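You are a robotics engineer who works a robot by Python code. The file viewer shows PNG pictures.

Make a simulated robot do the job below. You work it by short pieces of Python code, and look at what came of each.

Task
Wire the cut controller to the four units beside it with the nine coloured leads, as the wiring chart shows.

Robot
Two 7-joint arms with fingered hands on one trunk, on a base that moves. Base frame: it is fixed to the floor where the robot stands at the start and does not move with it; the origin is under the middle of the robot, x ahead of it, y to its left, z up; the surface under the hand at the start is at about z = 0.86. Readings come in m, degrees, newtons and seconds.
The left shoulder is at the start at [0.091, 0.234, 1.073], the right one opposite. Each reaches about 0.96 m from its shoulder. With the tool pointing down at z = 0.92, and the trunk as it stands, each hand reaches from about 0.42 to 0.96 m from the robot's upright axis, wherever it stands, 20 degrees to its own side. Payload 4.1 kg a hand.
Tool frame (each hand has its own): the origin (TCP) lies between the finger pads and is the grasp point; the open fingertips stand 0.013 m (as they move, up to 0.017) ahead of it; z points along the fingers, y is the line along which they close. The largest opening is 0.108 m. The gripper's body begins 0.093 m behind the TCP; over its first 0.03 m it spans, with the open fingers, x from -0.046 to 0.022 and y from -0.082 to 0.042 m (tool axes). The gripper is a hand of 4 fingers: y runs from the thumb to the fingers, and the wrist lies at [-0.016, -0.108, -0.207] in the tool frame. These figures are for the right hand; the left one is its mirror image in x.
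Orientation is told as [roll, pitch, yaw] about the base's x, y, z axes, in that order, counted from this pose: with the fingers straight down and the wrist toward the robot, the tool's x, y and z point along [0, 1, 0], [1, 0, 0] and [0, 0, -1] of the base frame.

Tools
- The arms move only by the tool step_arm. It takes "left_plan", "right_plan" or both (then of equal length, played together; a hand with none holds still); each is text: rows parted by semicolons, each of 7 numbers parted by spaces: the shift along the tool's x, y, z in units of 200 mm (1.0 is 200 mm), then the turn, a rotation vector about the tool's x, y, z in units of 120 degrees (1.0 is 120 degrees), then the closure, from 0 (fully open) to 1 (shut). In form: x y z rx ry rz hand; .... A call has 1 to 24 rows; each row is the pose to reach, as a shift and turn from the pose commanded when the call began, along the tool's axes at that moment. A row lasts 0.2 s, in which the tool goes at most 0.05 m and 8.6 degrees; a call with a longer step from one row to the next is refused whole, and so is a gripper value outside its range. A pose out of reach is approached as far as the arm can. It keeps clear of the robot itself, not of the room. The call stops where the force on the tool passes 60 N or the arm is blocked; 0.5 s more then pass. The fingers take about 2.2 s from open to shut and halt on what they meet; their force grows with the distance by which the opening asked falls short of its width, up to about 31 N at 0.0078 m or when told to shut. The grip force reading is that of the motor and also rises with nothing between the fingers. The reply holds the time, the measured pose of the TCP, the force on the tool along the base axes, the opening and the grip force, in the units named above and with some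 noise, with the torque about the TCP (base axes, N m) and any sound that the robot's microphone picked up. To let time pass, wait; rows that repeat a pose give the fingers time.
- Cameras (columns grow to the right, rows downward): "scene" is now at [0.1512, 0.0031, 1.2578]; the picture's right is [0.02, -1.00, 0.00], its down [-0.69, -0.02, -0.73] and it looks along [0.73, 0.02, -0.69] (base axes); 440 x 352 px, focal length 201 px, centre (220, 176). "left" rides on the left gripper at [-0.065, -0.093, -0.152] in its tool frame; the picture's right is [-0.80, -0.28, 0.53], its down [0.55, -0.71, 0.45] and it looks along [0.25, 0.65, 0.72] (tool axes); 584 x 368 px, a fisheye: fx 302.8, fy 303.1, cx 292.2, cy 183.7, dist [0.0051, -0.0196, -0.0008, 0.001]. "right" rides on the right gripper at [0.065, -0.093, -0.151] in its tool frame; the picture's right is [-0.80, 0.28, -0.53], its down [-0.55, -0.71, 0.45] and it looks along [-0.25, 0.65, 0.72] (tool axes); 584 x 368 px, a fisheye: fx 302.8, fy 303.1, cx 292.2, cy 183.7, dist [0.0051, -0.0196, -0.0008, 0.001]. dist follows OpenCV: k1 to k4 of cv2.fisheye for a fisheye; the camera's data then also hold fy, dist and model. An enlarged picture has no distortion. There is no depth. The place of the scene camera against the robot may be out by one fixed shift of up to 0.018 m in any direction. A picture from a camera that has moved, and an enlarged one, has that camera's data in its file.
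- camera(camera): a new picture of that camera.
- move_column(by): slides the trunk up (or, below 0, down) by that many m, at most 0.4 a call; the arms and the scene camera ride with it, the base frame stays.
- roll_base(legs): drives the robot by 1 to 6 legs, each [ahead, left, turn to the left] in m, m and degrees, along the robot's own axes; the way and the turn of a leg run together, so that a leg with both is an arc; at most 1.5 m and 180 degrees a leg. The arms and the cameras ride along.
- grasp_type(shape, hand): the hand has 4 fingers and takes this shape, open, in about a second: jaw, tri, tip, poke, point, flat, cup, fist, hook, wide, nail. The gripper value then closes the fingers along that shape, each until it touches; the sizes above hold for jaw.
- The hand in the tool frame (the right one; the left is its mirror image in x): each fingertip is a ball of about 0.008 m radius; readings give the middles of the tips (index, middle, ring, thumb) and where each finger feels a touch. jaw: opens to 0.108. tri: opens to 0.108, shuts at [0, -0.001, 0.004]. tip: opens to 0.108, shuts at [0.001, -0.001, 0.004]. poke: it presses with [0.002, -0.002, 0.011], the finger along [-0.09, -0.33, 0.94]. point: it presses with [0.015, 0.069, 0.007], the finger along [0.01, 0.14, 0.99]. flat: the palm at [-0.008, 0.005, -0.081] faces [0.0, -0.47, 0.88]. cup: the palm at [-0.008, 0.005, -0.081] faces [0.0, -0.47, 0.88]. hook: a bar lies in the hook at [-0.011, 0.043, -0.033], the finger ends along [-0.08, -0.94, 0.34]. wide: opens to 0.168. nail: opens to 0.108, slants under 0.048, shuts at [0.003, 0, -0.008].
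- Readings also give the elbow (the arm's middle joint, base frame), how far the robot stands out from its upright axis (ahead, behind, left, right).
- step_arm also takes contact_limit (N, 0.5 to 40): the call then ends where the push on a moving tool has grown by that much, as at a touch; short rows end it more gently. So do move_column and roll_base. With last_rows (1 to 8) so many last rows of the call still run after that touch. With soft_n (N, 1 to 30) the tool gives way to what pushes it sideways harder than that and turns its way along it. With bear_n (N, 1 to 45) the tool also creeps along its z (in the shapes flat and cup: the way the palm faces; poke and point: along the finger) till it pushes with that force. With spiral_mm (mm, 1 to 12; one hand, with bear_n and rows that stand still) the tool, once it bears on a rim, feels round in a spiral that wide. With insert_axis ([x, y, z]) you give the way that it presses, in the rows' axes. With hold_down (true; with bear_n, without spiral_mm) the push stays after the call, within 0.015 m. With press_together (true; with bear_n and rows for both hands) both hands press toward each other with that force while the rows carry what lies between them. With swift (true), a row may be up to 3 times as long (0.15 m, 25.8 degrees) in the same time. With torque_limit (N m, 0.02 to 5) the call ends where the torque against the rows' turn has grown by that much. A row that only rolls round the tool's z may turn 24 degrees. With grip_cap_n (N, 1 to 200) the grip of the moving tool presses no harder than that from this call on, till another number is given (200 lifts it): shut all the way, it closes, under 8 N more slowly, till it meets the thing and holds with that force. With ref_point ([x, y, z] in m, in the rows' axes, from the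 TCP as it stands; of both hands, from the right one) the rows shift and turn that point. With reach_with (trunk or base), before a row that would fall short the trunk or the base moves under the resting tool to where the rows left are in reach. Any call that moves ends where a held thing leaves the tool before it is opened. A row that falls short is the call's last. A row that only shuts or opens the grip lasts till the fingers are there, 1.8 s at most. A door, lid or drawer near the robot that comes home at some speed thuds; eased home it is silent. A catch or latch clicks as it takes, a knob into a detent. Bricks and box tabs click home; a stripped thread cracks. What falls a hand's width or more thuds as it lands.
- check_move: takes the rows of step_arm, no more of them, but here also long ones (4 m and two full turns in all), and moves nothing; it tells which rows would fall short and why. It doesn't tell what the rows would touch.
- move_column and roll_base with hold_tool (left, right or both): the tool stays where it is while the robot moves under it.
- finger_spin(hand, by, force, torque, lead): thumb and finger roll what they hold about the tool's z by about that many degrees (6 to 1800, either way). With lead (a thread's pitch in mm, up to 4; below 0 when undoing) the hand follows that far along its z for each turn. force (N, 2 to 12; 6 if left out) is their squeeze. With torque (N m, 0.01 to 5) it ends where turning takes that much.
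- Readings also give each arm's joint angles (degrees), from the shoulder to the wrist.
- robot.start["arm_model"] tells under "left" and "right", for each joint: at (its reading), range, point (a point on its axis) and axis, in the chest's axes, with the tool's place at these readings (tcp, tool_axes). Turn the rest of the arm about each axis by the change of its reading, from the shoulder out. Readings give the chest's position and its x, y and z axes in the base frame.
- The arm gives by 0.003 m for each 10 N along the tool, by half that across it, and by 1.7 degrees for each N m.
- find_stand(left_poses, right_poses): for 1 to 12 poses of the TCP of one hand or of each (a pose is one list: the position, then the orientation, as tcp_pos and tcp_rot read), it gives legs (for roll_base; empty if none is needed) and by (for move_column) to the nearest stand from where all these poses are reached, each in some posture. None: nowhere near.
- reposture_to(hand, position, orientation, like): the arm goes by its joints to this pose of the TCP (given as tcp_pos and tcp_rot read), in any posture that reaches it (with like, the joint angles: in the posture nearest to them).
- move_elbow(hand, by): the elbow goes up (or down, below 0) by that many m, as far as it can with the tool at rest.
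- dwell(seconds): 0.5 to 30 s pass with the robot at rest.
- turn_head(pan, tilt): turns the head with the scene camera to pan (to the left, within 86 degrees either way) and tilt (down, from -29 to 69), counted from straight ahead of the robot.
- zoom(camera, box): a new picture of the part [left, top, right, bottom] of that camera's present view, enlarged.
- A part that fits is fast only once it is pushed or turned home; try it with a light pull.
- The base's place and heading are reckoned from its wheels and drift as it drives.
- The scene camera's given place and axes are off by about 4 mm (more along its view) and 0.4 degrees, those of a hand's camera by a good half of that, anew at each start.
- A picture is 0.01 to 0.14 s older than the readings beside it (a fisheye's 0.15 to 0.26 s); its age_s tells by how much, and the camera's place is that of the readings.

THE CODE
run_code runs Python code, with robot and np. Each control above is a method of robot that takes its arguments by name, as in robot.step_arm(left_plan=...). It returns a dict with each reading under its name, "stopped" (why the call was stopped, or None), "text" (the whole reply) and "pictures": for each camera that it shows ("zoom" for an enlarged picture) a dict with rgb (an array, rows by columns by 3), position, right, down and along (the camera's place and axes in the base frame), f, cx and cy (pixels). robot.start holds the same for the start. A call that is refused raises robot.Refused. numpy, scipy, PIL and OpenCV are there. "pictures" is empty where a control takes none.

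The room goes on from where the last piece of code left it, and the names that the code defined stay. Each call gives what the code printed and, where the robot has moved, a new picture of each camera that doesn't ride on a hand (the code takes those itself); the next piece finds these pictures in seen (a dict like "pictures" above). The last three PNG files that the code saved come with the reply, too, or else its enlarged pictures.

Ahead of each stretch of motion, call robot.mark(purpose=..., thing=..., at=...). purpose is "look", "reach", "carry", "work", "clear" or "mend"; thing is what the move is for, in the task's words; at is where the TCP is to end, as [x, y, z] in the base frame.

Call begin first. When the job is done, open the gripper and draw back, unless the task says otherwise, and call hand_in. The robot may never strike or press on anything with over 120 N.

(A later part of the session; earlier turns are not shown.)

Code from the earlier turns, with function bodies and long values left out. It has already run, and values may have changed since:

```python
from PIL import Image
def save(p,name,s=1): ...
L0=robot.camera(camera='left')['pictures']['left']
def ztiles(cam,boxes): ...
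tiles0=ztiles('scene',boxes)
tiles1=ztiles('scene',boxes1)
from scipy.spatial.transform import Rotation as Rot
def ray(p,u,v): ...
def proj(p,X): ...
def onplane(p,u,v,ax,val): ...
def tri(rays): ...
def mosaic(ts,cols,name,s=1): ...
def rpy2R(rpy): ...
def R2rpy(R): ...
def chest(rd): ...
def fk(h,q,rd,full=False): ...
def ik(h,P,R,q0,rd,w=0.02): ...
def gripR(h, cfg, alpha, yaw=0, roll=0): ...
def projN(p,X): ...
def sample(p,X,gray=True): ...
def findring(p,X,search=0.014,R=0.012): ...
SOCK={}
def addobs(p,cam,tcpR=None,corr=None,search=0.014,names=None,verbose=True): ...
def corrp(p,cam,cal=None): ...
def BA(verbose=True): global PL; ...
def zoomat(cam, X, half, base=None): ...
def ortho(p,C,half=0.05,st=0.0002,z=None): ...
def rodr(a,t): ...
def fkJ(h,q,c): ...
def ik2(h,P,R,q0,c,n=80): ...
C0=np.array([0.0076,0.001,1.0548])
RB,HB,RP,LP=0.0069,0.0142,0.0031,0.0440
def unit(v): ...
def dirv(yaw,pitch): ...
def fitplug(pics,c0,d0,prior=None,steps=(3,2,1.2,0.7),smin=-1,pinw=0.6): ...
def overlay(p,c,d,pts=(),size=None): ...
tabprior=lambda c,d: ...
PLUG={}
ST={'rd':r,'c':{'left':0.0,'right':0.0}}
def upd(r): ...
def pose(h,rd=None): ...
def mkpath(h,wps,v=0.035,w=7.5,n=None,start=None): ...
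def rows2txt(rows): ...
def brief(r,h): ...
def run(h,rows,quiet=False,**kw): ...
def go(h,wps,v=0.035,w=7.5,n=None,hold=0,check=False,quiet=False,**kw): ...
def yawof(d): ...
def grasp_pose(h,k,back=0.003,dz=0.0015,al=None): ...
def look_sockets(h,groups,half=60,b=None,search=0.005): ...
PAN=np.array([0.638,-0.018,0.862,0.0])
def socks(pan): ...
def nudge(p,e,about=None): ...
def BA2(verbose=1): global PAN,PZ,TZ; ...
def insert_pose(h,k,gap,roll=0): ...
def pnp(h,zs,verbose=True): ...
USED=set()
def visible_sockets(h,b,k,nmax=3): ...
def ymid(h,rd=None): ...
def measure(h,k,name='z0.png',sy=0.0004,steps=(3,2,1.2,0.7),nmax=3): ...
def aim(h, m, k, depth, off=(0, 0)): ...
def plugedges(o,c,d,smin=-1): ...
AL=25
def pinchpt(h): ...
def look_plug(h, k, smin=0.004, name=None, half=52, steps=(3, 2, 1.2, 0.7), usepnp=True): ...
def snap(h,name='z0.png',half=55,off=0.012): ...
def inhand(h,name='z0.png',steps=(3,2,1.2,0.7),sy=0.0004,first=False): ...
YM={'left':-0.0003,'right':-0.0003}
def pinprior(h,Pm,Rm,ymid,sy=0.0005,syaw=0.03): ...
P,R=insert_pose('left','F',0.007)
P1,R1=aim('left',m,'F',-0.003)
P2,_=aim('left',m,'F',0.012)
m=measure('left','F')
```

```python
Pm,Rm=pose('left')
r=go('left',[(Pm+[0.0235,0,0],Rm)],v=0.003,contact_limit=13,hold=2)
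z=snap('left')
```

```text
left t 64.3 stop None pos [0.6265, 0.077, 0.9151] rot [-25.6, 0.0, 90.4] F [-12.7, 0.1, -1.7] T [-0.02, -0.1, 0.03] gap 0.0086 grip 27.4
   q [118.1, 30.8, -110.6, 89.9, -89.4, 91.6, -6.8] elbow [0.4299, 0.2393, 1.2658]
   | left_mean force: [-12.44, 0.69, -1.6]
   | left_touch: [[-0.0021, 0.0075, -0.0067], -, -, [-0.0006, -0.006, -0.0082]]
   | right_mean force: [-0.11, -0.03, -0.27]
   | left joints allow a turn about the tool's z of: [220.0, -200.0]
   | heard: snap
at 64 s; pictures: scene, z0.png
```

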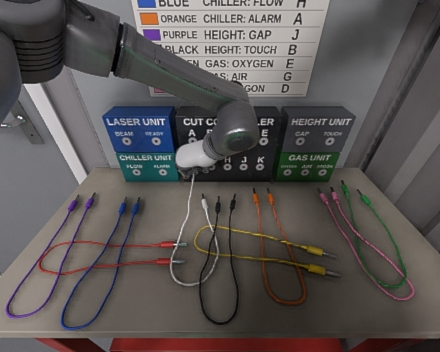

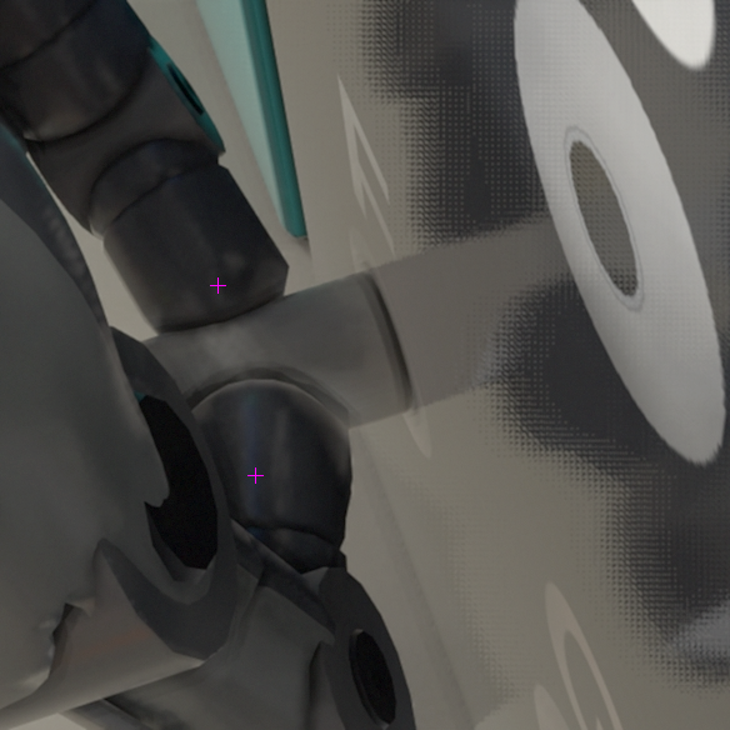

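```python
Pm,Rm=pose('left')
robot.mark(purpose='work',thing='light pull on white plug in F',at=(Pm+[-0.004,0,0]).tolist())
r=go('left',[(Pm+[-0.0045,0,0],Rm)],n=3,hold=3)
z=snap('left')
```

```text
left t 66.0 stop None pos [0.6253, 0.078, 0.9155] rot [-25.7, 0.1, 90.4] F [-3.2, -0.4, -0.7] T [0.02, -0.02, 0.05] gap 0.0085 grip 27.9
   q [118.2, 31.0, -110.5, 90.4, -89.4, 91.7, -6.4] elbow [0.4291, 0.2381, 1.2689]
   | left_mean force: [-3.3, 0.87, -0.51]
   | left_touch: [[-0.0025, 0.0072, -0.0065], -, -, [-0.001, -0.0057, -0.0085]]
   | right_mean force: [0.01, 0.14, 0.18]
   | left joints allow a turn about the tool's z of: [220.0, -200.0]
at 66 s; pictures: scene, z0.png
```

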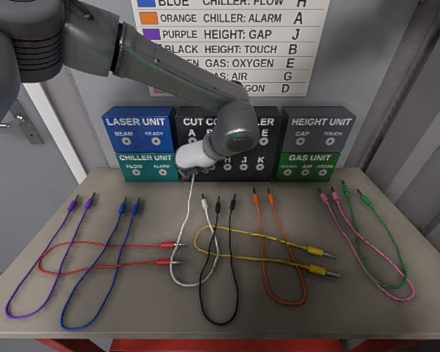

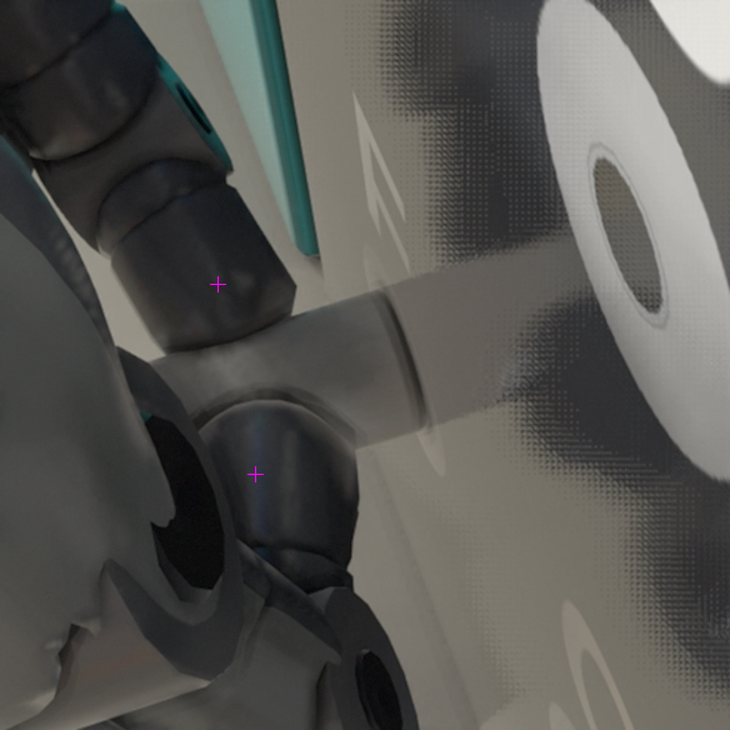

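```python
Pm,Rm=pose('left')
r=go('left',[(Pm+[-0.0035,0,0],Rm)],n=2,hold=3)
z=snap('left')
```

```text
left t 67.5 stop None pos [0.6237, 0.0779, 0.9139] rot [-25.7, 0.1, 90.4] F [6.5, 0.4, 1.2] T [0.0, 0.06, 0.05] gap 0.0075 grip 28.4
   q [118.3, 31.1, -110.5, 90.9, -89.4, 91.8, -6.0] elbow [0.4276, 0.2384, 1.2679]
   | left_mean force: [5.55, 0.44, 0.34]
   | left_touch: [[-0.0027, 0.0066, -0.0068], -, -, [-0.001, -0.0062, -0.0073]]
   | right_mean force: [-0.05, -0.04, -0.2]
   | left joints allow a turn about the tool's z of: [220.0, -200.0]
at 67 s; pictures: scene, z0.png
```

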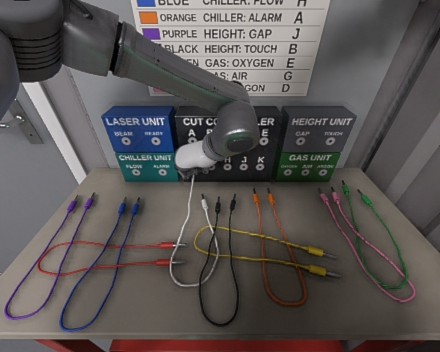

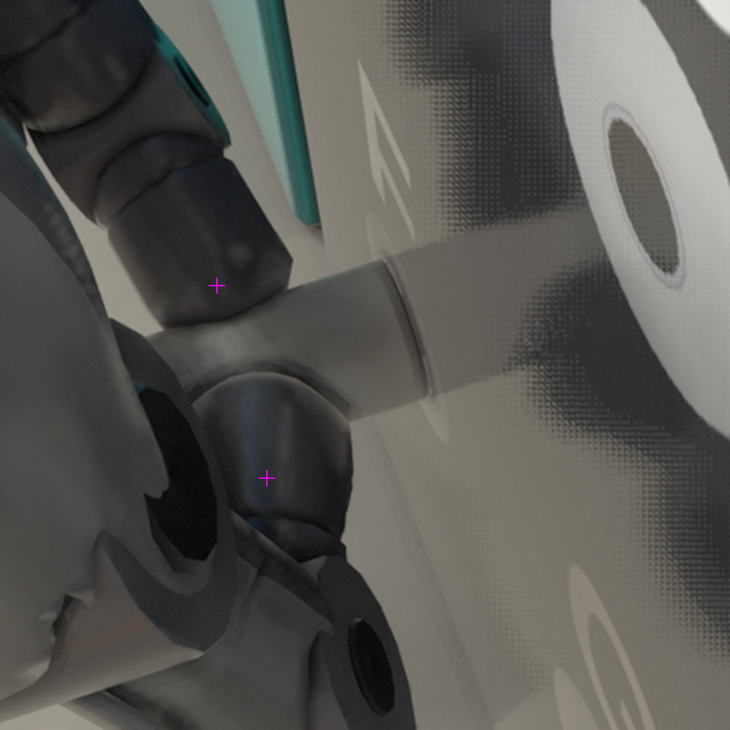

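```python
Ps,Rs=np.array(robot.start['left_tcp_pos']),rpy2R(robot.start['left_tcp_rot'])
for nm,a,bb in (('IP',(436,335),(632,642)),('MP',(440,190),(573,578)),('idxDIP',(617,75),(563,315))):
    X,er=tri([ray(corrp(tiles0[6],'scene'),a[0]/2,a[1]/2),ray(corrp(L0,'left'),bb[0]/2,bb[1]/2)]); print(nm,Rs.T@(X-Ps),er)
print(robot.start['left_fingertips'])
b=robot.camera(camera='left')['pictures']['left']
Pm,Rm=pose('left'); zt=corrp(zoomat('left',Pm+Rm@np.array([0,-0.03,-0.015]),75,b),'left')
Image.fromarray(overlay(zt,None,None,pts=[Pm+Rm@np.array(t) for t in ST['rd']['left_fingertips']])).resize((876,876)).save('z0.png')
print(ST['rd']['left_fingertips'])
```

```text
IP [-0.0048 -0.0557 -0.0203] [np.float64(0.3), np.float64(0.3)]
MP [-0.0152 -0.051  -0.0588] [np.float64(0.2), np.float64(0.2)]
idxDIP [-0.0142  0.0632 -0.0072] [np.float64(0.1), np.float64(0.1)]
[[-0.0083, 0.0613, 0.0047], [0.0104, 0.0612, 0.0039], [0.0283, 0.0617, 0.0002], [0.0068, -0.0609, 0.0023]]
[[-0.0033, 0.0103, -0.0082], [0.0095, -0.0022, -0.0631], [0.0273, -0.0047, -0.0709], [-0.0018, -0.0111, -0.0086]]
at 67 s; pictures: z0.png
```

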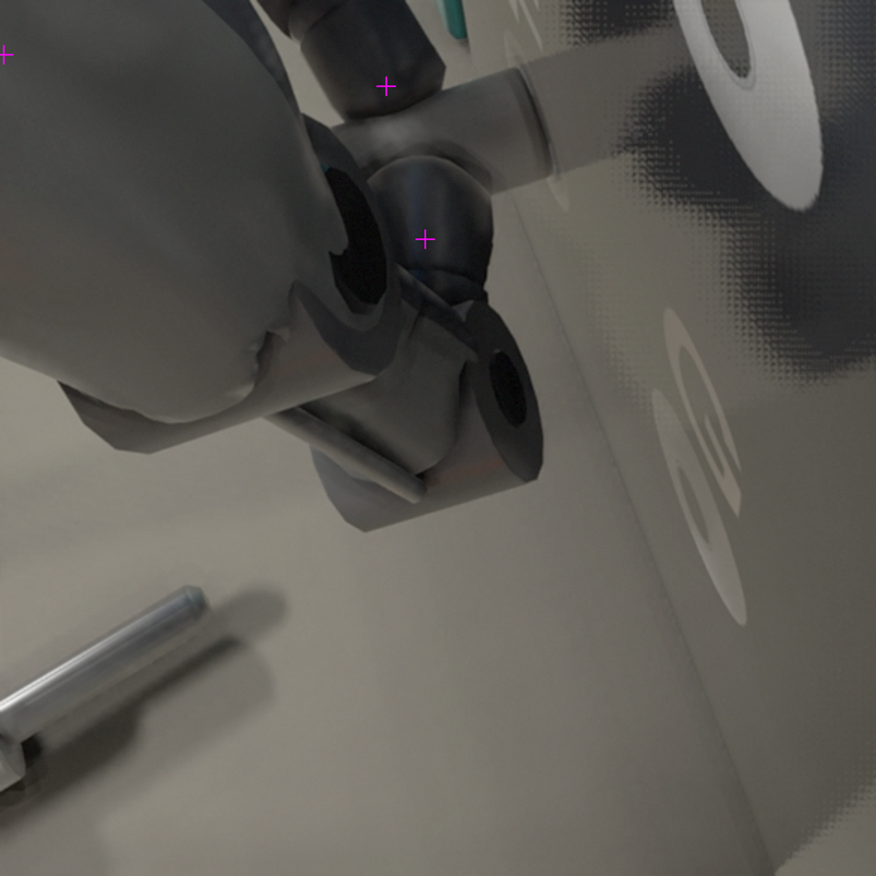

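```python
tip=Pm+Rm@np.array(ST['rd']['left_fingertips'][3])
o,dv=ray(zt,508/1.5,388/1.5)
for t in np.arange(0.14,0.19,0.004):
    X=o+t*dv; print(round(t,3),Rm.T@(X-Pm),round(np.linalg.norm(X-tip),4),'base rel. socket',X-SOCK['F'])
# disc size: far edge
o2,d2=ray(zt,540/1.5,478/1.5); print(np.degrees(np.arccos(dv@d2)))
o3,d3=ray(zt,365/1.5,531/1.5); print(np.degrees(np.arccos(d3@d2)))
```

```text
0.14 [-0.0145 -0.0413 -0.0315] 0.04 base rel. socket [-0.0168 -0.0415  0.0275]
0.144 [-0.0131 -0.0398 -0.028 ] 0.0365 base rel. socket [-0.0166 -0.04    0.0238]
0.148 [-0.0117 -0.0383 -0.0246] 0.0331 base rel. socket [-0.0164 -0.0385  0.0201]
0.152 [-0.0103 -0.0369 -0.0212] 0.0299 base rel. socket [-0.0161 -0.037   0.0164]
0.156 [-0.0089 -0.0354 -0.0177] 0.0269 base rel. socket [-0.0159 -0.0356  0.0127]
0.16 [-0.0075 -0.0339 -0.0143] 0.0241 base rel. socket [-0.0157 -0.0341  0.009 ]
0.164 [-0.0061 -0.0324 -0.0109] 0.0218 base rel. socket [-0.0155 -0.0326  0.0053]
0.168 [-0.0047 -0.0309 -0.0074] 0.02 base rel. socket [-0.0153 -0.0311  0.0016]
0.172 [-0.0033 -0.0294 -0.004 ] 0.0189 base rel. socket [-0.015  -0.0296 -0.0021]
0.176 [-0.0019 -0.0279 -0.0006] 0.0186 base rel. socket [-0.0148 -0.0281 -0.0059]
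0.18 [-0.0005 -0.0264  0.0029] 0.0191 base rel. socket [-0.0146 -0.0266 -0.0096]
0.184 [ 0.0009 -0.0249  0.0063] 0.0205 base rel. socket [-0.0144 -0.0251 -0.0133]
0.188 [ 0.0023 -0.0234  0.0097] 0.0224 base rel. socket [-0.0142 -0.0236 -0.017 ]
3.2118556800067157
6.449458136440916
at 67 s; pictures: none, as the robot has not moved
```

```python
def ikrep(h,nm,X,yaw,roll,q0):
    R=gripR(h,'I',AL,yaw,roll); P=np.array(X)-R@pinchpt(h)
    q,e,mg,ps=ik2(h,P,R,q0,C0,80); print(h,nm,'roll',roll,np.round(q),'err %.1f margin %.0f'%(e*1000,mg),'elbow',np.round(ps[3],2),'wrist',np.round(ps[5],2)); return q
qL=np.array(ST['rd']['left_joint angles'])
for k in ('orangeR','yellowN','yellowF','redN','redF','purpleL','blueR'): ikrep('left',k,PLUG[k][0],yawof(PLUG[k][1]),0,qL if k[:3] not in('yel','red') else [79,67,-43,133,-104,100,-101])
for k,ro in (('ALARM',0),('AIR',-25),('AIR',-40),('GAP',-30),('TOUCH',-45),('BEAM',0)): ikrep('left',k,SOCK[k]-[0.016,0,0],0,ro,qL)
for k in ('pinkL','greenR','whiteR','blackL'): ikrep('right',k,PLUG[k][0],yawof(PLUG[k][1]),0,qL)
for q0 in ([103,49,-98,124,141,-92,-76],[104,39,-119,103,-44,99,90],[79,67,-43,133,-104,100,-101]): ikrep('right','yellowF',PLUG['yellowF'][0],yawof(PLUG['yellowF'][1]),0,q0)
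for k,ro in (('READY',25),('ARGON',0),('TOUCH',0),('ALARM',25)): ikrep('right',k,SOCK[k]-[0.016,0,0],0,ro,qL)
```

```text
left orangeR roll 0 [ 122.   -2. -112.   64.  -73.   93.   -3.] err 0.0 margin 21 elbow [0.4  0.03 1.21] wrist [ 0.46 -0.25  1.04]
left yellowN roll 0 [  91.   17.  -72.  123. -132.   82.  -61.] err 0.0 margin 21 elbow [0.48 0.2  1.08] wrist [ 0.28 -0.07  1.04]
left yellowF roll 0 [  87.   20.  -70.  117. -130.   74.  -75.] err 0.0 margin 27 elbow [0.48 0.23 1.06] wrist [ 0.33 -0.07  1.04]
left redN roll 0 [  45.   65.  -33.  144. -124.   85.  -83.] err 74.8 margin 0 elbow [0.3  0.55 0.98] wrist [0.32 0.22 1.04]
left redF roll 0 [  50.   66.  -39.  144. -126.   82.  -82.] err 31.2 margin 0 elbow [0.31 0.54 1.  ] wrist [0.32 0.21 1.04]
left purpleL roll 0 [ 108.   76. -118.  120. -112.   89.   -8.] err 0.0 margin 24 elbow [0.31 0.51 1.23] wrist [0.45 0.28 1.04]
left blueR roll 0 [ 116.   48. -119.  119.  -97.   88.   11.] err 0.0 margin 25 elbow [0.41 0.35 1.27] wrist [0.43 0.11 1.04]
left ALARM roll 0 [ 116.   43. -116.   99.  -95.   86.   -8.] err 0.0 margin 29 elbow [0.42 0.32 1.27] wrist [0.52 0.07 1.07]
left AIR roll -25 [115.  -4. -99.  43. -77.  84. -10.] err 0.0 margin 19 elbow [0.41 0.03 1.17] wrist [ 0.52 -0.28  1.1 ]
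left AIR roll -40 [111.   5. -94.  57. -81.  72.  -1.] err 0.0 margin 28 elbow [0.44 0.09 1.18] wrist [ 0.52 -0.22  1.1 ]
left GAP roll -30 [123.   9. -99.  55. -70.  83. -10.] err 0.0 margin 32 elbow [0.41 0.09 1.25] wrist [ 0.52 -0.22  1.21]
left TOUCH roll -45 [119.   4. -91.  48. -72.  74.  -7.] err 0.0 margin 27 elbow [0.41 0.07 1.22] wrist [ 0.52 -0.25  1.2 ]
left BEAM roll 0 [ 125.   58. -116.  102.  -94.   89.  -23.] err 0.0 margin 26 elbow [0.35 0.4  1.31] wrist [0.52 0.15 1.18]
right pinkL roll 0 [ 111.   60. -117.  117. -108.   87.   -4.] err 0.0 margin 27 elbow [ 0.38 -0.43  1.25] wrist [ 0.46 -0.18  1.04]
right greenR roll 0 [ 106.   79. -115.  119. -117.   85.  -18.] err 0.0 margin 25 elbow [ 0.3  -0.53  1.22] wrist [ 0.46 -0.3   1.04]
right whiteR roll 0 [ 123.   14. -111.   94.  -86.   84.    2.] err 0.0 margin 31 elbow [ 0.42 -0.12  1.26] wrist [0.41 0.13 1.04]
right blackL roll 0 [ 123.   14. -115.   92.  -75.   87.   11.] err 0.0 margin 28 elbow [ 0.42 -0.12  1.26] wrist [0.43 0.12 1.04]
right yellowF roll 0 [100.  56. -96. 121. 141. -87. -79.] err 0.0 margin 23 elbow [ 0.41 -0.43  1.19] wrist [ 0.54 -0.15  1.04]
right yellowF roll 0 [ 100.   55. -112.  105.  -45.   88.   80.] err 0.0 margin 27 elbow [ 0.41 -0.42  1.18] wrist [ 0.54 -0.15  1.04]
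right yellowF roll 0 [  53.   21.  -35.   76.  -65.  115. -172.] err 336.8 margin 0 elbow [ 0.41 -0.31  0.87] wrist [ 0.63 -0.1   1.  ]
right READY roll 25 [ 125.   12. -102.   59.  -69.   84.  -11.] err 0.0 margin 31 elbow [ 0.41 -0.1   1.27] wrist [0.52 0.2  1.21]
right ARGON roll 0 [ 111.   61. -114.  106. -106.   86.  -17.] err 0.0 margin 29 elbow [ 0.37 -0.44  1.25] wrist [ 0.52 -0.2   1.07]
right TOUCH roll 0 [ 124.   63. -116.  103.  -97.   89.  -26.] err 0.0 margin 26 elbow [ 0.34 -0.43  1.3 ] wrist [ 0.52 -0.19  1.18]
right ALARM roll 25 [ 115.    9. -101.   63.  -79.   80.   -4.] err 0.0 margin 32 elbow [ 0.43 -0.1   1.21] wrist [0.52 0.2  1.1 ]
at 67 s; pictures: none, as the robot has not moved
```

```python
COPEN=0.785
def release(h,k,fwd=0.003,lift=0.035,copen=0.80):
    Pm,Rm=pose(h); f=Rm.T@[fwd,0,0]
    end=Pm+[-0.012,0,0]-lift*Rm[:,2]
    robot.mark(purpose='clear',thing='plug in socket '+k,at=end.tolist())
    rows=[np.r_[f,0,0,0,1.0],np.r_[f,0,0,0,copen],np.r_[f,0,0,0,copen]]
    for s in (0.15,0.45,0.8,1.0): rows.append(np.r_[f+s*np.array([0,0,-lift])+s*s*(Rm.T@[-0.012-fwd,0,0]),0,0,0,copen])
    USED.add(k)
    return run(h,np.array(rows))
def hover(h,k,via=(),thing=None,purpose='reach',check=False,back=0.003,hz=0.026,**kw):
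    P,R=grasp_pose(h,k,back=back,dz=0.002)
    if not check: robot.mark(purpose=purpose,thing=thing or k,at=P.tolist())
    return go(h,list(via)+[(P+[-0.003,0,hz+0.03],R,COPEN),(P+[0,0,hz],R,COPEN)],hold=2,check=check,**kw)
r=release('left','F')
z=snap('left','z1.png',half=90)
Pm,Rm=pose('left')
hover('left','orangeR',via=[([0.57,0.02,0.96],gripR('left','I',AL),COPEN)],check=True)
```

```text
left t 70.1 stop None pos [0.5944, 0.0758, 0.9466] rot [-26.1, 0.0, 90.2] F [0.0, 0.0, -0.3] T [0.01, 0.0, 0.0] gap 0.0214 grip 0.0
   q [121.7, 33.4, -108.6, 95.9, -86.8, 94.2, -4.3] elbow [0.4121, 0.2494, 1.2908]
   | left joints allow a turn about the tool's z of: [220.0, -200.0]
12 rows: every row is in reach
left fingertips at the last pose, as now bent (base frame): [[0.558, -0.118, 0.894], [0.53, -0.142, 0.929], [0.51, -0.146, 0.93], [0.556, -0.156, 0.895]]
at 70 s; pictures: scene, z1.png
```

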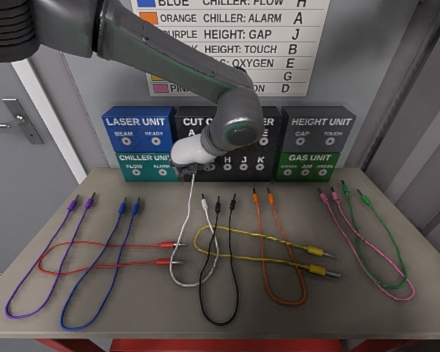

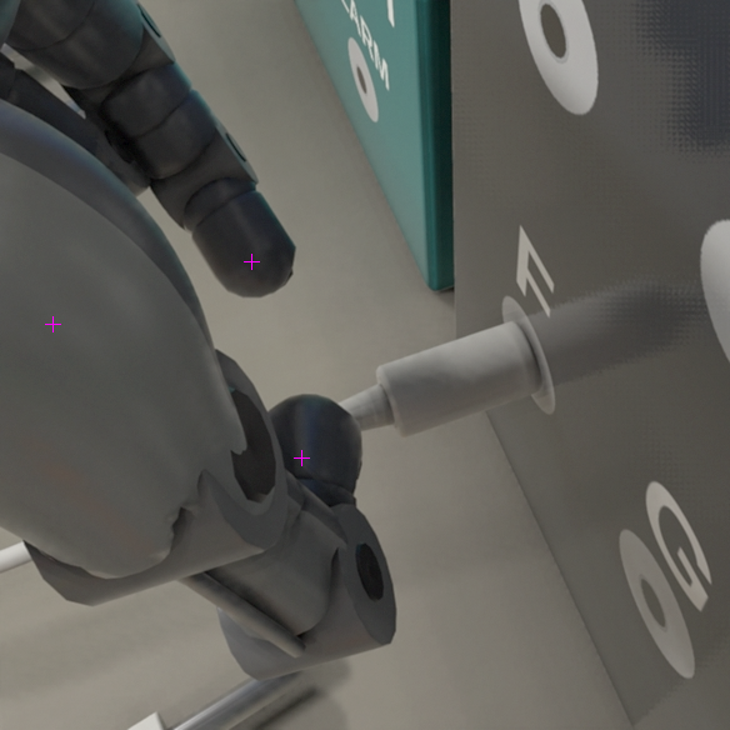

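```python
def seatcheck(h,k,name=None):
    Pm,Rm=pose(h); b=robot.camera(camera=h)['pictures'][h]; c=SOCK[k]-[HB,0,0]
    z=zoomat(h,c,50,b); e=np.zeros(6)
    if h!='scene': e,ob=pnp(h,[zoomat(h,SOCK[n],50,b) for n in visible_sockets(h,b,k,3)])
    zc=nudge(corrp(z,h),e,Pm)
    c2,d2,n=fitplug([zc],c,dirv(0,0),lambda c2,d2:[(c2[2]-c[2])/0.0005,d2[1]/0.01],steps=(2,1.2,0.7),pinw=0)
    print(k,'seat: centre offset mm',np.round((c2-c)*1000,2),d2,n)
    if name: Image.fromarray(overlay(zc,c2,d2)).resize((730,730)).save(name)
seatcheck('left','F','z1.png')
r=hover('left','orangeR',via=[([0.57,0.02,0.96],gripR('left','I',AL),COPEN)],thing='orange lead, first plug')
e,b=look_plug('left','orangeR',name='z0.png'); save(b,'l.png',1.5)
```

```text
pnp [('A', 72), ('B', 72)] [ 2.12  0.27 -0.94 -0.05  0.61 -0.78] res 0.1
F seat: centre offset mm [-0.25 -0.18 -0.28] [ 0.9995 -0.0068  0.0323] 39
left t 72.8 stop None pos [0.5598, -0.1374, 0.8876] rot [-25.0, -0.1, 91.1] F [0.2, 0.3, 0.7] T [0.0, 0.01, 0.02] gap 0.0214 grip 0.1
   q [119.6, 1.2, -104.2, 65.3, -79.2, 99.7, -2.5] elbow [0.4036, 0.0495, 1.2135]
   | left_mean force: [0.42, 0.13, -0.16]
   | right_mean force: [0.32, -0.27, 0.11]
   | left joints allow a turn about the tool's z of: [20.0, -170.0]
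pnp [('J', 72), ('K', 72), ('OXYGEN', 72), ('G', 53), ('H', 72), ('J', 72), ('K', 46)] [-0.96  0.34  1.27  2.6  -0.53 -1.  ] res 0.3
orangeR moved mm [1.2 0.4 0.6] yaw 0.8 -> 2.3 n 28
at 73 s; pictures: scene, z1.png, z0.png, l.png
```

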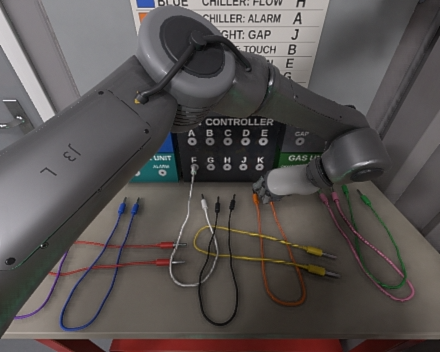

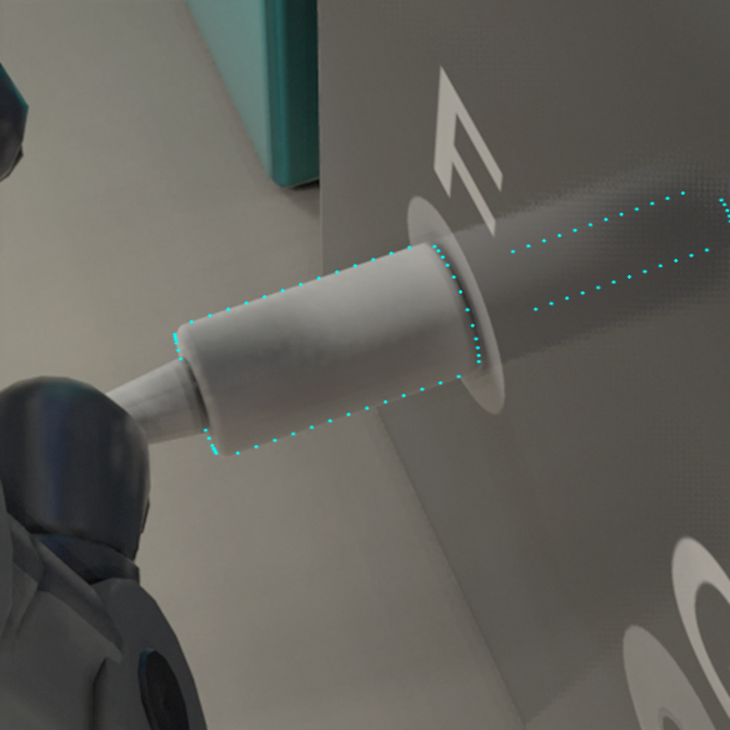

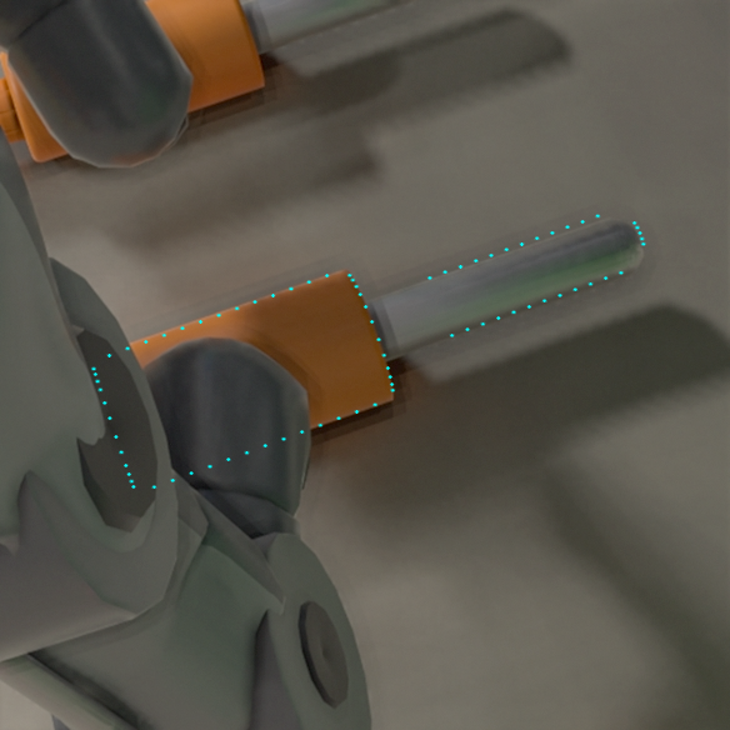

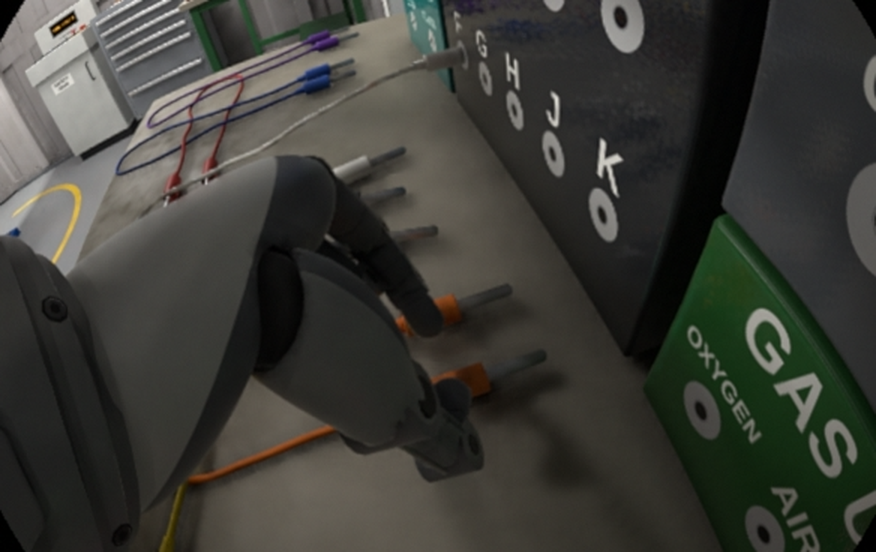

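```python
def touches(h):
    t=ST['rd'].get(h+'_touch'); return t
def descend(h,k,e,back=0.003,side=0.0,cop=None):
    cop=cop or ST['c'][h]
    P,R=grasp_pose(h,k,back=back,dz=0.004); P=P-e[:3]+side*R[:,1]
    r=go(h,[(P+[0,0,0.007],R,cop),(P,R,cop)],v=0.008,quiet=True)
    Pm,Rm=pose(h); dP=P-Pm; dP[2]=0; dP=np.clip(dP,-0.002,0.002); print('xy error',np.round(dP*1000,1))
    r=run(h,np.array([np.r_[Rm.T@dP*0.6,0,0,0,cop]]*5),bear_n=3)
    return r
def pinch(h):
    r=run(h,np.array([[0,0,0,0,0,0,1.0]]*4),bear_n=3,grip_cap_n=5); print(r[h+'_fingertips'][0],r[h+'_fingertips'][3]); return r
r=descend('left','orangeR',e); z=snap('left')
print(touches('left'))
```

```text
xy error [0.5 0.4 0. ]
left t 75.5 stop None pos [0.5602, -0.1382, 0.8644] rot [-24.9, -0.4, 92.0] F [0.9, -0.8, 3.5] T [0.13, 0.04, -0.04] gap 0.0221 grip 0.1
   q [118.3, -0.7, -106.4, 63.5, -78.5, 98.6, -2.0] elbow [0.4041, 0.0434, 1.1983]
   | left_mean force: [1.09, -1.16, 4.99]
   | left_touch: [[0.0026, 0.0404, -0.0115], -, -, -]
   | right_mean force: [-0.02, 0.18, 0.41]
   | left joints allow a turn about the tool's z of: [30.0, -210.0]
[[0.0026, 0.0404, -0.0115], None, None, None]
at 76 s; pictures: scene, z0.png
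```

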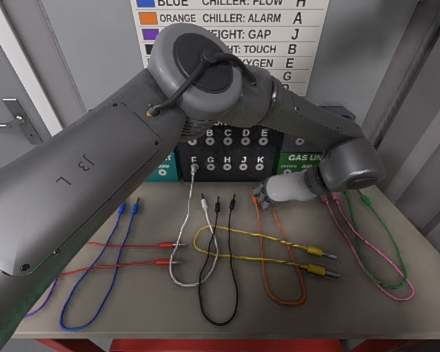

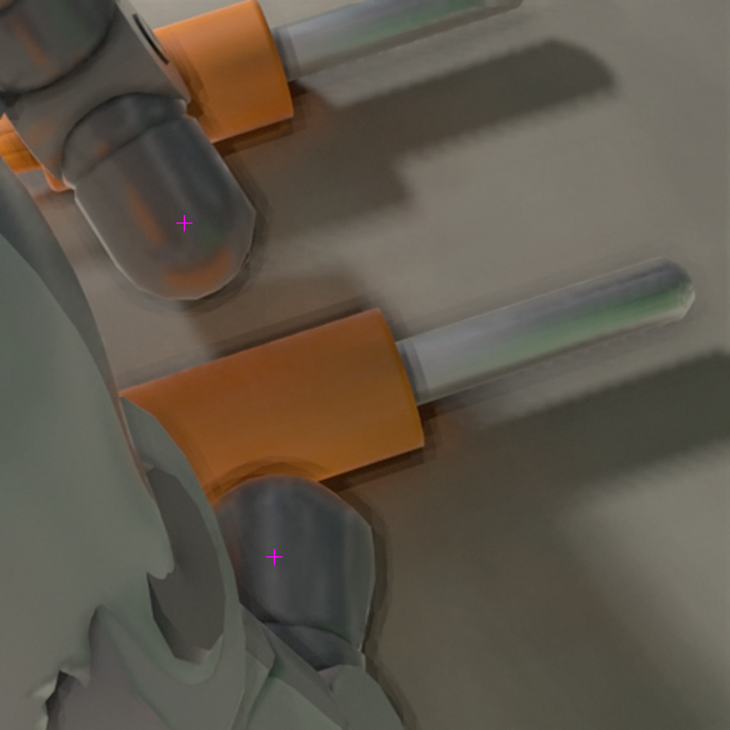

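```python
Pm,Rm=pose('left'); yv=Rm[:,1]
r=go('left',[(Pm+[0,0,0.003]-0.001*yv,Rm),(Pm+[0,0,0.003]-0.007*yv,Rm),(Pm+[0,0,0.0]-0.009*yv,Rm)],v=0.004,quiet=True)
r=run('left',np.array([[0,0,0,0,0,0,COPEN]]*5),bear_n=3); z=snap('left')
```

```text
left t 78.6 stop None pos [0.5626, -0.1458, 0.8613] rot [-24.8, -0.2, 92.1] F [-0.6, 0.2, 4.4] T [-0.01, 0.01, 0.01] gap 0.0236 grip 0.0
   q [116.1, -1.6, -103.5, 61.0, -81.7, 100.8, -2.4] elbow [0.4107, 0.042, 1.1844]
   | left_mean force: [-0.12, -0.19, 1.41]
   | left_touch: [[0.0026, 0.0155, -0.0011], -, -, [0.0051, -0.0143, -0.0011]]
   | right_mean force: [0.04, 0.05, 0.09]
   | left joints allow a turn about the tool's z of: [40.0, -170.0]
at 79 s; pictures: scene, z0.png
```

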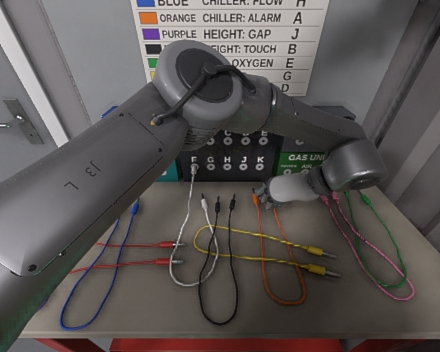

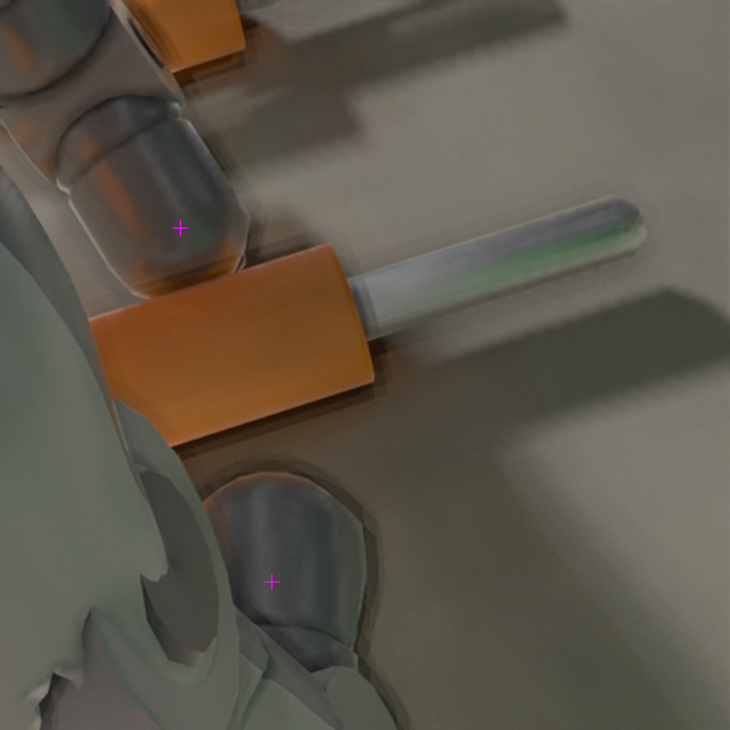

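```python
Pm,Rm=pose('left'); sh=Rm.T@[-0.0045,0,0]
r=run('left',np.array([np.r_[sh*0.5,0,0,0,COPEN],np.r_[sh,0,0,0,COPEN]]+[np.r_[sh,0,0,0,1.0]]*4),bear_n=3,grip_cap_n=5)
def lift(h,thing,k,dv=(0,0,0.018)):
    Pm,Rm=pose(h)
    robot.mark(purpose='carry',thing=thing,at=(SOCK[k]-[0.05,0,0.006]).tolist())
    r=go(h,[(Pm+dv,Rm,1.0)],v=0.008,hold=1,grip_cap_n=26); inhand(h,'z0.png',first=True)
lift('left','orange lead to chiller ALARM','ALARM')
```

```text
left t 80.3 stop None pos [0.5597, -0.1476, 0.8599] rot [-24.8, -0.2, 92.1] F [0.1, -0.9, 2.5] T [0.04, 0.03, -0.01] gap 0.0132 grip 3.1
   q [116.2, -1.5, -103.4, 62.0, -81.6, 100.8, -1.6] elbow [0.4097, 0.0408, 1.1834]
   | left_mean force: [-0.07, 0.03, 3.09]
   | left_touch: [[-0.0015, 0.0067, -0.0072], -, -, [-0.0005, -0.0066, -0.006]]
   | right_mean force: [0.05, 0.08, 0.01]
   | left joints allow a turn about the tool's z of: [40.0, -170.0]
left t 81.6 stop None pos [0.5597, -0.1455, 0.877] rot [-24.8, -0.2, 92.1] F [0.2, -0.7, -1.0] T [0.03, 0.01, 0.0] gap 0.0102 grip 11.9
   q [117.5, -0.6, -102.5, 62.3, -81.0, 101.8, -2.4] elbow [0.4058, 0.0446, 1.1936]
   | left_touch: [[-0.0036, 0.0069, -0.0077], -, -, [-0.0014, -0.0061, -0.0076]]
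   | left joints allow a turn about the tool's z of: [40.0, -170.0]
held: ahead of pinch 4.4, below 3.0 mm, alpha 25.5, yaw -4.0, n 35 tips [-0.0024  0.0125 -0.0078] [-0.002  -0.0115 -0.009 ]
at 82 s; pictures: scene, z0.png
```

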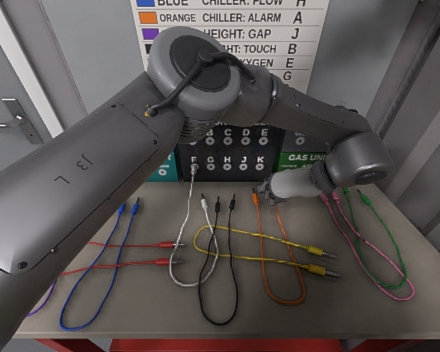

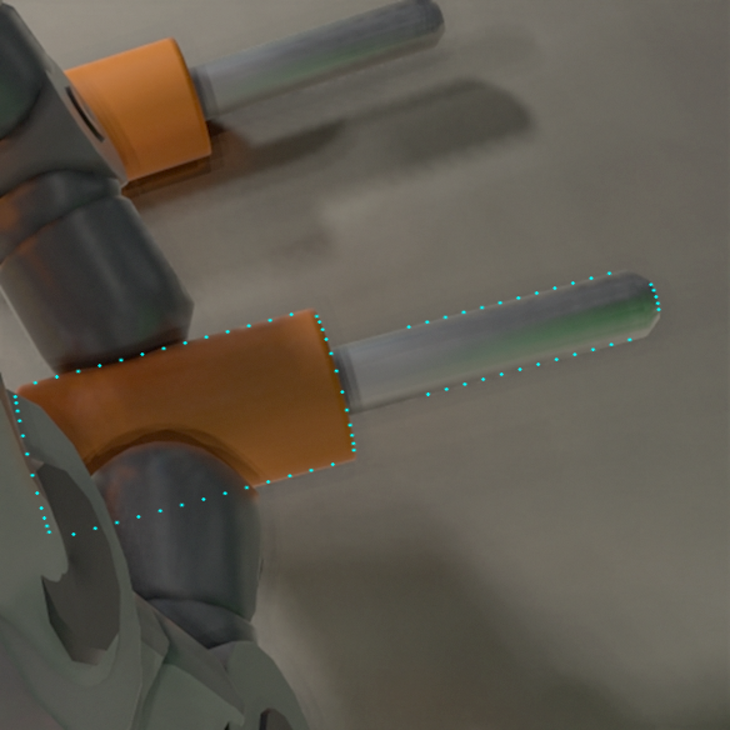

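```python
def pinprior(h,Pm,Rm,ymid,sy=0.0005,syaw=0.03):
    return lambda c,d:[((Rm.T@(c-Pm))[1]-YM[h])/sy,(Rm.T@d)[1]/0.05]
P,R=insert_pose('left','ALARM',0.007)
Rm=pose('left')[1]
r=go('left',[([0.535,-0.09,0.935],Rm),([0.52,0.07,0.955],R),([0.545,0.168,0.915],R),(P,R)],v=0.028,hold=2)
m=measure('left','ALARM'); save(m['b'],'l.png',1.5)
```

```text
left t 85.8 stop None pos [0.585, 0.1778, 0.8962] rot [-25.3, 0.2, 93.8] F [-0.4, -0.5, -0.1] T [0.02, 0.03, 0.02] gap 0.01 grip 11.8
   q [116.8, 43.6, -113.8, 105.8, -93.5, 90.4, 0.2] elbow [0.4148, 0.3233, 1.2706]
   | left_mean force: [0.0, -0.14, -0.36]
   | left_touch: [[-0.0024, 0.0064, -0.0073], -, -, [-0.0013, -0.0066, -0.0081]]
   | right_mean force: [0.07, -0.14, 0.03]
   | left joints allow a turn about the tool's z of: [190.0, -200.0]
pnp [('ALARM', 72), ('FLOW', 72), ('READY', 72)] [ 1.82  0.39  1.25  0.56  0.35 -1.37] res 0.1
tool (array([-0.0035, -0.    , -0.0041]), array([-0.9086, -0.0566,  0.4138])) n 35 | tip-socket mm [-7.95  1.49  2.15] yaw,pitch 0.48 0.8
at 86 s; pictures: scene, z0.png, l.png
```

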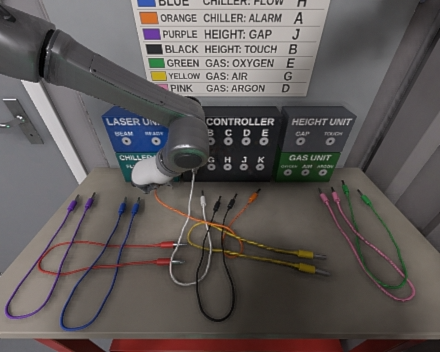

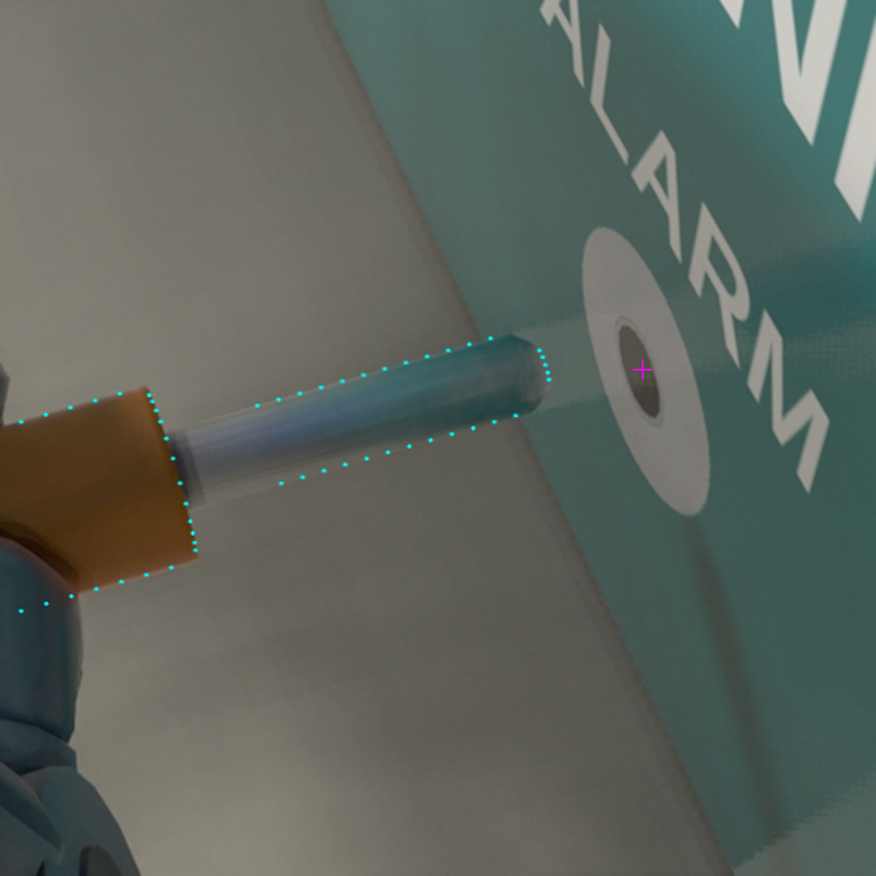

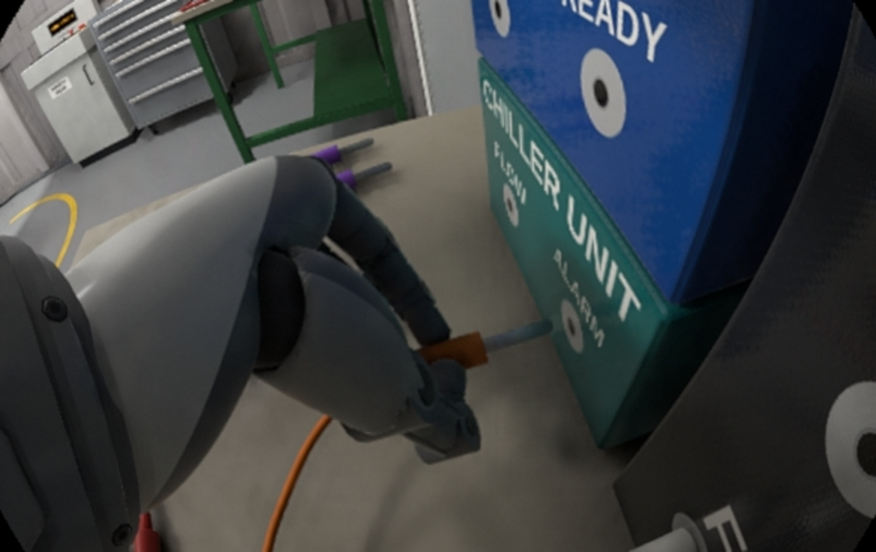

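```python
def camclear(h,P,R):
    s=1 if h=='right' else -1
    o=np.array([s*0.065,-0.093,-0.1515]); rt=np.array([-0.8,s*0.28,-s*0.53]); dn=np.array([-s*0.55,-0.71,0.45]); al=np.array([-s*0.25,0.65,0.72])
    pts=np.array([P+R@(o+a*0.011*rt+b*0.011*dn-c*al) for a in(1,-1) for b in (1,-1) for c in (-0.002,0.02)])
    print('camera housing: gap to panel %.1f mm, lowest z %.3f, optical centre gap %.1f'%((PAN[0]-pts[:,0].max())*1000,pts[:,2].min(),(PAN[0]-(P+R@o)[0])*1000))
print('unit top z',onplane(corrp(tiles1[1],'scene'),220,51.5,0,PAN[0]), 'wall', onplane(corrp(tiles1[1],'scene'),220,4,2,onplane(corrp(tiles1[1],'scene'),220,51.5,0,PAN[0])[2]))
camclear('left',*aim('left',m,'ALARM',0.030))
camclear('left',np.array([0.6265,0.077,0.9151]),rpy2R([-25.6,0,90.4]))
```

```text
unit top z [ 0.6402 -0.0201  1.0749] wall [ 0.7165 -0.0237  1.0749]
camera housing: gap to panel 1.9 mm, lowest z 1.050, optical centre gap 15.6
camera housing: gap to panel 5.9 mm, lowest z 1.070, optical centre gap 19.9
at 86 s; pictures: none, as the robot has not moved
```

```python
def poserows(h,poses,c=1.0):
    P0,R0=pose(h); return np.array([np.r_[R0.T@(P-P0),np.degrees(Rot.from_matrix(R0.T@R).as_rotvec()),c] for P,R in poses])
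def camgap(h,P,R):
    s=1 if h=='right' else -1
    o=np.array([s*0.065,-0.093,-0.1515]); rt=np.array([-0.8,s*0.28,-s*0.53]); dn=np.array([-s*0.55,-0.71,0.45]); al=np.array([-s*0.25,0.65,0.72])
    pts=np.array([P+R@(o+a*0.011*rt+b*0.011*dn-c*al) for a in(1,-1) for b in (1,-1) for c in (-0.002,0.02)])
    return PAN[0]-pts[:,0].max() if pts[:,2].min()<1.083 else 0.05
INS={}
def feed(h,m,k,thing):
    g=(SOCK[k]-m['tip'])[0]
    ds=[-max(g*0.55,0.003),-0.0025,-0.001,0.0005,0.002,0.004,0.007,0.010,0.012]
    ps=[aim(h,m,k,d) for d in ds]
    robot.mark(purpose='work',thing='push '+thing+' into socket '+k,at=aim(h,m,k,0.030)[0].tolist())
    r=run(h,poserows(h,ps),contact_limit=4.5)
    dep=0.012+(pose(h)[0]-ps[-1][0])[0]; INS[h]=dict(dep=dep,home=aim(h,m,k,0.030)); print('depth by readings %.1f mm'%(dep*1000))
    return r['stopped'] is None and dep>0.007
def home(h,k,over=0.0045):
    Pm,Rm=pose(h); go_=0.0305-INS[h]['dep']
    lean=float(np.clip((0.007-camgap(h,Pm+[go_,0,0],Rm))/0.155,0,np.radians(3.5))); pp=Rm@pinchpt(h); ps=[]
    ax=Rm[:,1]*(1 if h=='right' else -1)   # turning about this leans the hand back
    for s in (0.15,0.35,0.55,0.72,0.86,0.97):
        dR=Rot.from_rotvec(ax*lean*min(1,s/0.7)).as_matrix(); ps.append((Pm+[go_*s,0,0]+pp-dR@pp,dR@Rm))
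    for o in (over*0.35,over*0.7,over,over): ps.append((Pm+[go_+o,0,0]+pp-dR@pp,dR@Rm))
    print('lean',round(np.degrees(lean),1),'cam gap',round(camgap(h,ps[-1][0]-[over,0,0],ps[-1][1])*1000,1))
    assert camgap(h,*ps[5])>=camgap(h,Pm+[go_*0.97,0,0],Rm)-1e-4
    r=run(h,poserows(h,ps+[ps[-1]]),contact_limit=15)
    return r
ok=feed('left',m,'ALARM','orange plug'); z=snap('left')
```

```text
left t 88.6 stop None pos [0.6054, 0.1771, 0.8948] rot [-24.8, 0.2, 93.4] F [-4.3, -0.2, 0.0] T [-0.01, -0.02, -0.01] gap 0.0094 grip 20.9
   q [116.2, 42.7, -114.5, 101.7, -93.5, 89.2, -3.5] elbow [0.4152, 0.3179, 1.2657]
   | left_touch: [[-0.0016, 0.0069, -0.0074], -, -, [-0.0008, -0.006, -0.0072]]
   | left joints allow a turn about the tool's z of: [190.0, -210.0]
depth by readings 12.5 mm
at 89 s; pictures: scene, z0.png
```

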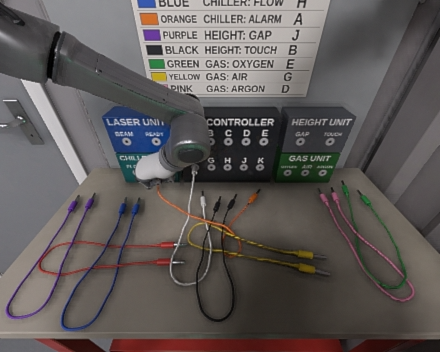

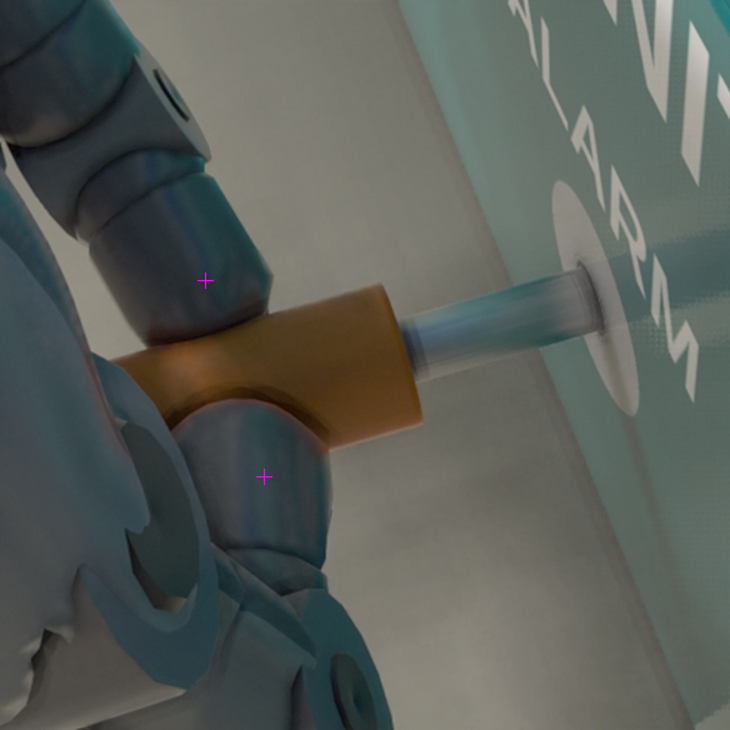

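```python
def pulltest(h,k,want=3.0):
    rd=ST['rd']; F=(rd.get(h+'_mean force') or rd[h+'_ft_force'])[0]
    back=(-F+want)/2250.
    Pm,Rm=pose(h)
    robot.mark(purpose='work',thing='light pull on plug in '+k,at=(Pm-[0.002,0,0]).tolist())
    return go(h,[(Pm+[-back,0,0],Rm)],n=3,hold=3)
r=home('left','ALARM'); z=snap('left','z0.png')
if 'snap' in r['text']:
    r=pulltest('left','ALARM'); z=snap('left','z1.png')
```

```text
lean 1.8 cam gap 7.2
left t 91.0 stop None pos [0.6231, 0.1775, 0.8951] rot [-26.3, 0.2, 93.4] F [-10.5, 0.1, 0.7] T [0.0, -0.06, -0.07] gap 0.0087 grip 26.5
   q [115.6, 42.0, -114.6, 98.6, -94.9, 88.6, -4.8] elbow [0.4188, 0.3178, 1.2638]
   | left_mean force: [-10.05, 0.33, 1.11]
   | left_touch: [[-0.0022, 0.0058, -0.0061], -, -, [-0.0015, -0.0059, -0.005]]
   | right_mean force: [-0.11, -0.29, -0.1]
   | left joints allow a turn about the tool's z of: [200.0, -210.0]
   | heard: snap
left t 92.3 stop None pos [0.6236, 0.1774, 0.8947] rot [-26.4, 0.2, 93.4] F [2.5, 0.4, 2.7] T [-0.04, 0.02, -0.03] gap 0.0084 grip 26.0
   q [115.7, 42.2, -114.5, 99.1, -95.0, 88.7, -4.3] elbow [0.4157, 0.3161, 1.2663]
   | left_mean force: [1.86, 0.25, 2.85]
   | left_touch: [[-0.0028, 0.0066, -0.0062], -, -, [-0.0012, -0.0059, -0.0055]]
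   | right_mean force: [0.11, 0.45, 0.12]
   | left joints allow a turn about the tool's z of: [190.0, -210.0]
at 92 s; pictures: scene, z0.png, z1.png
```

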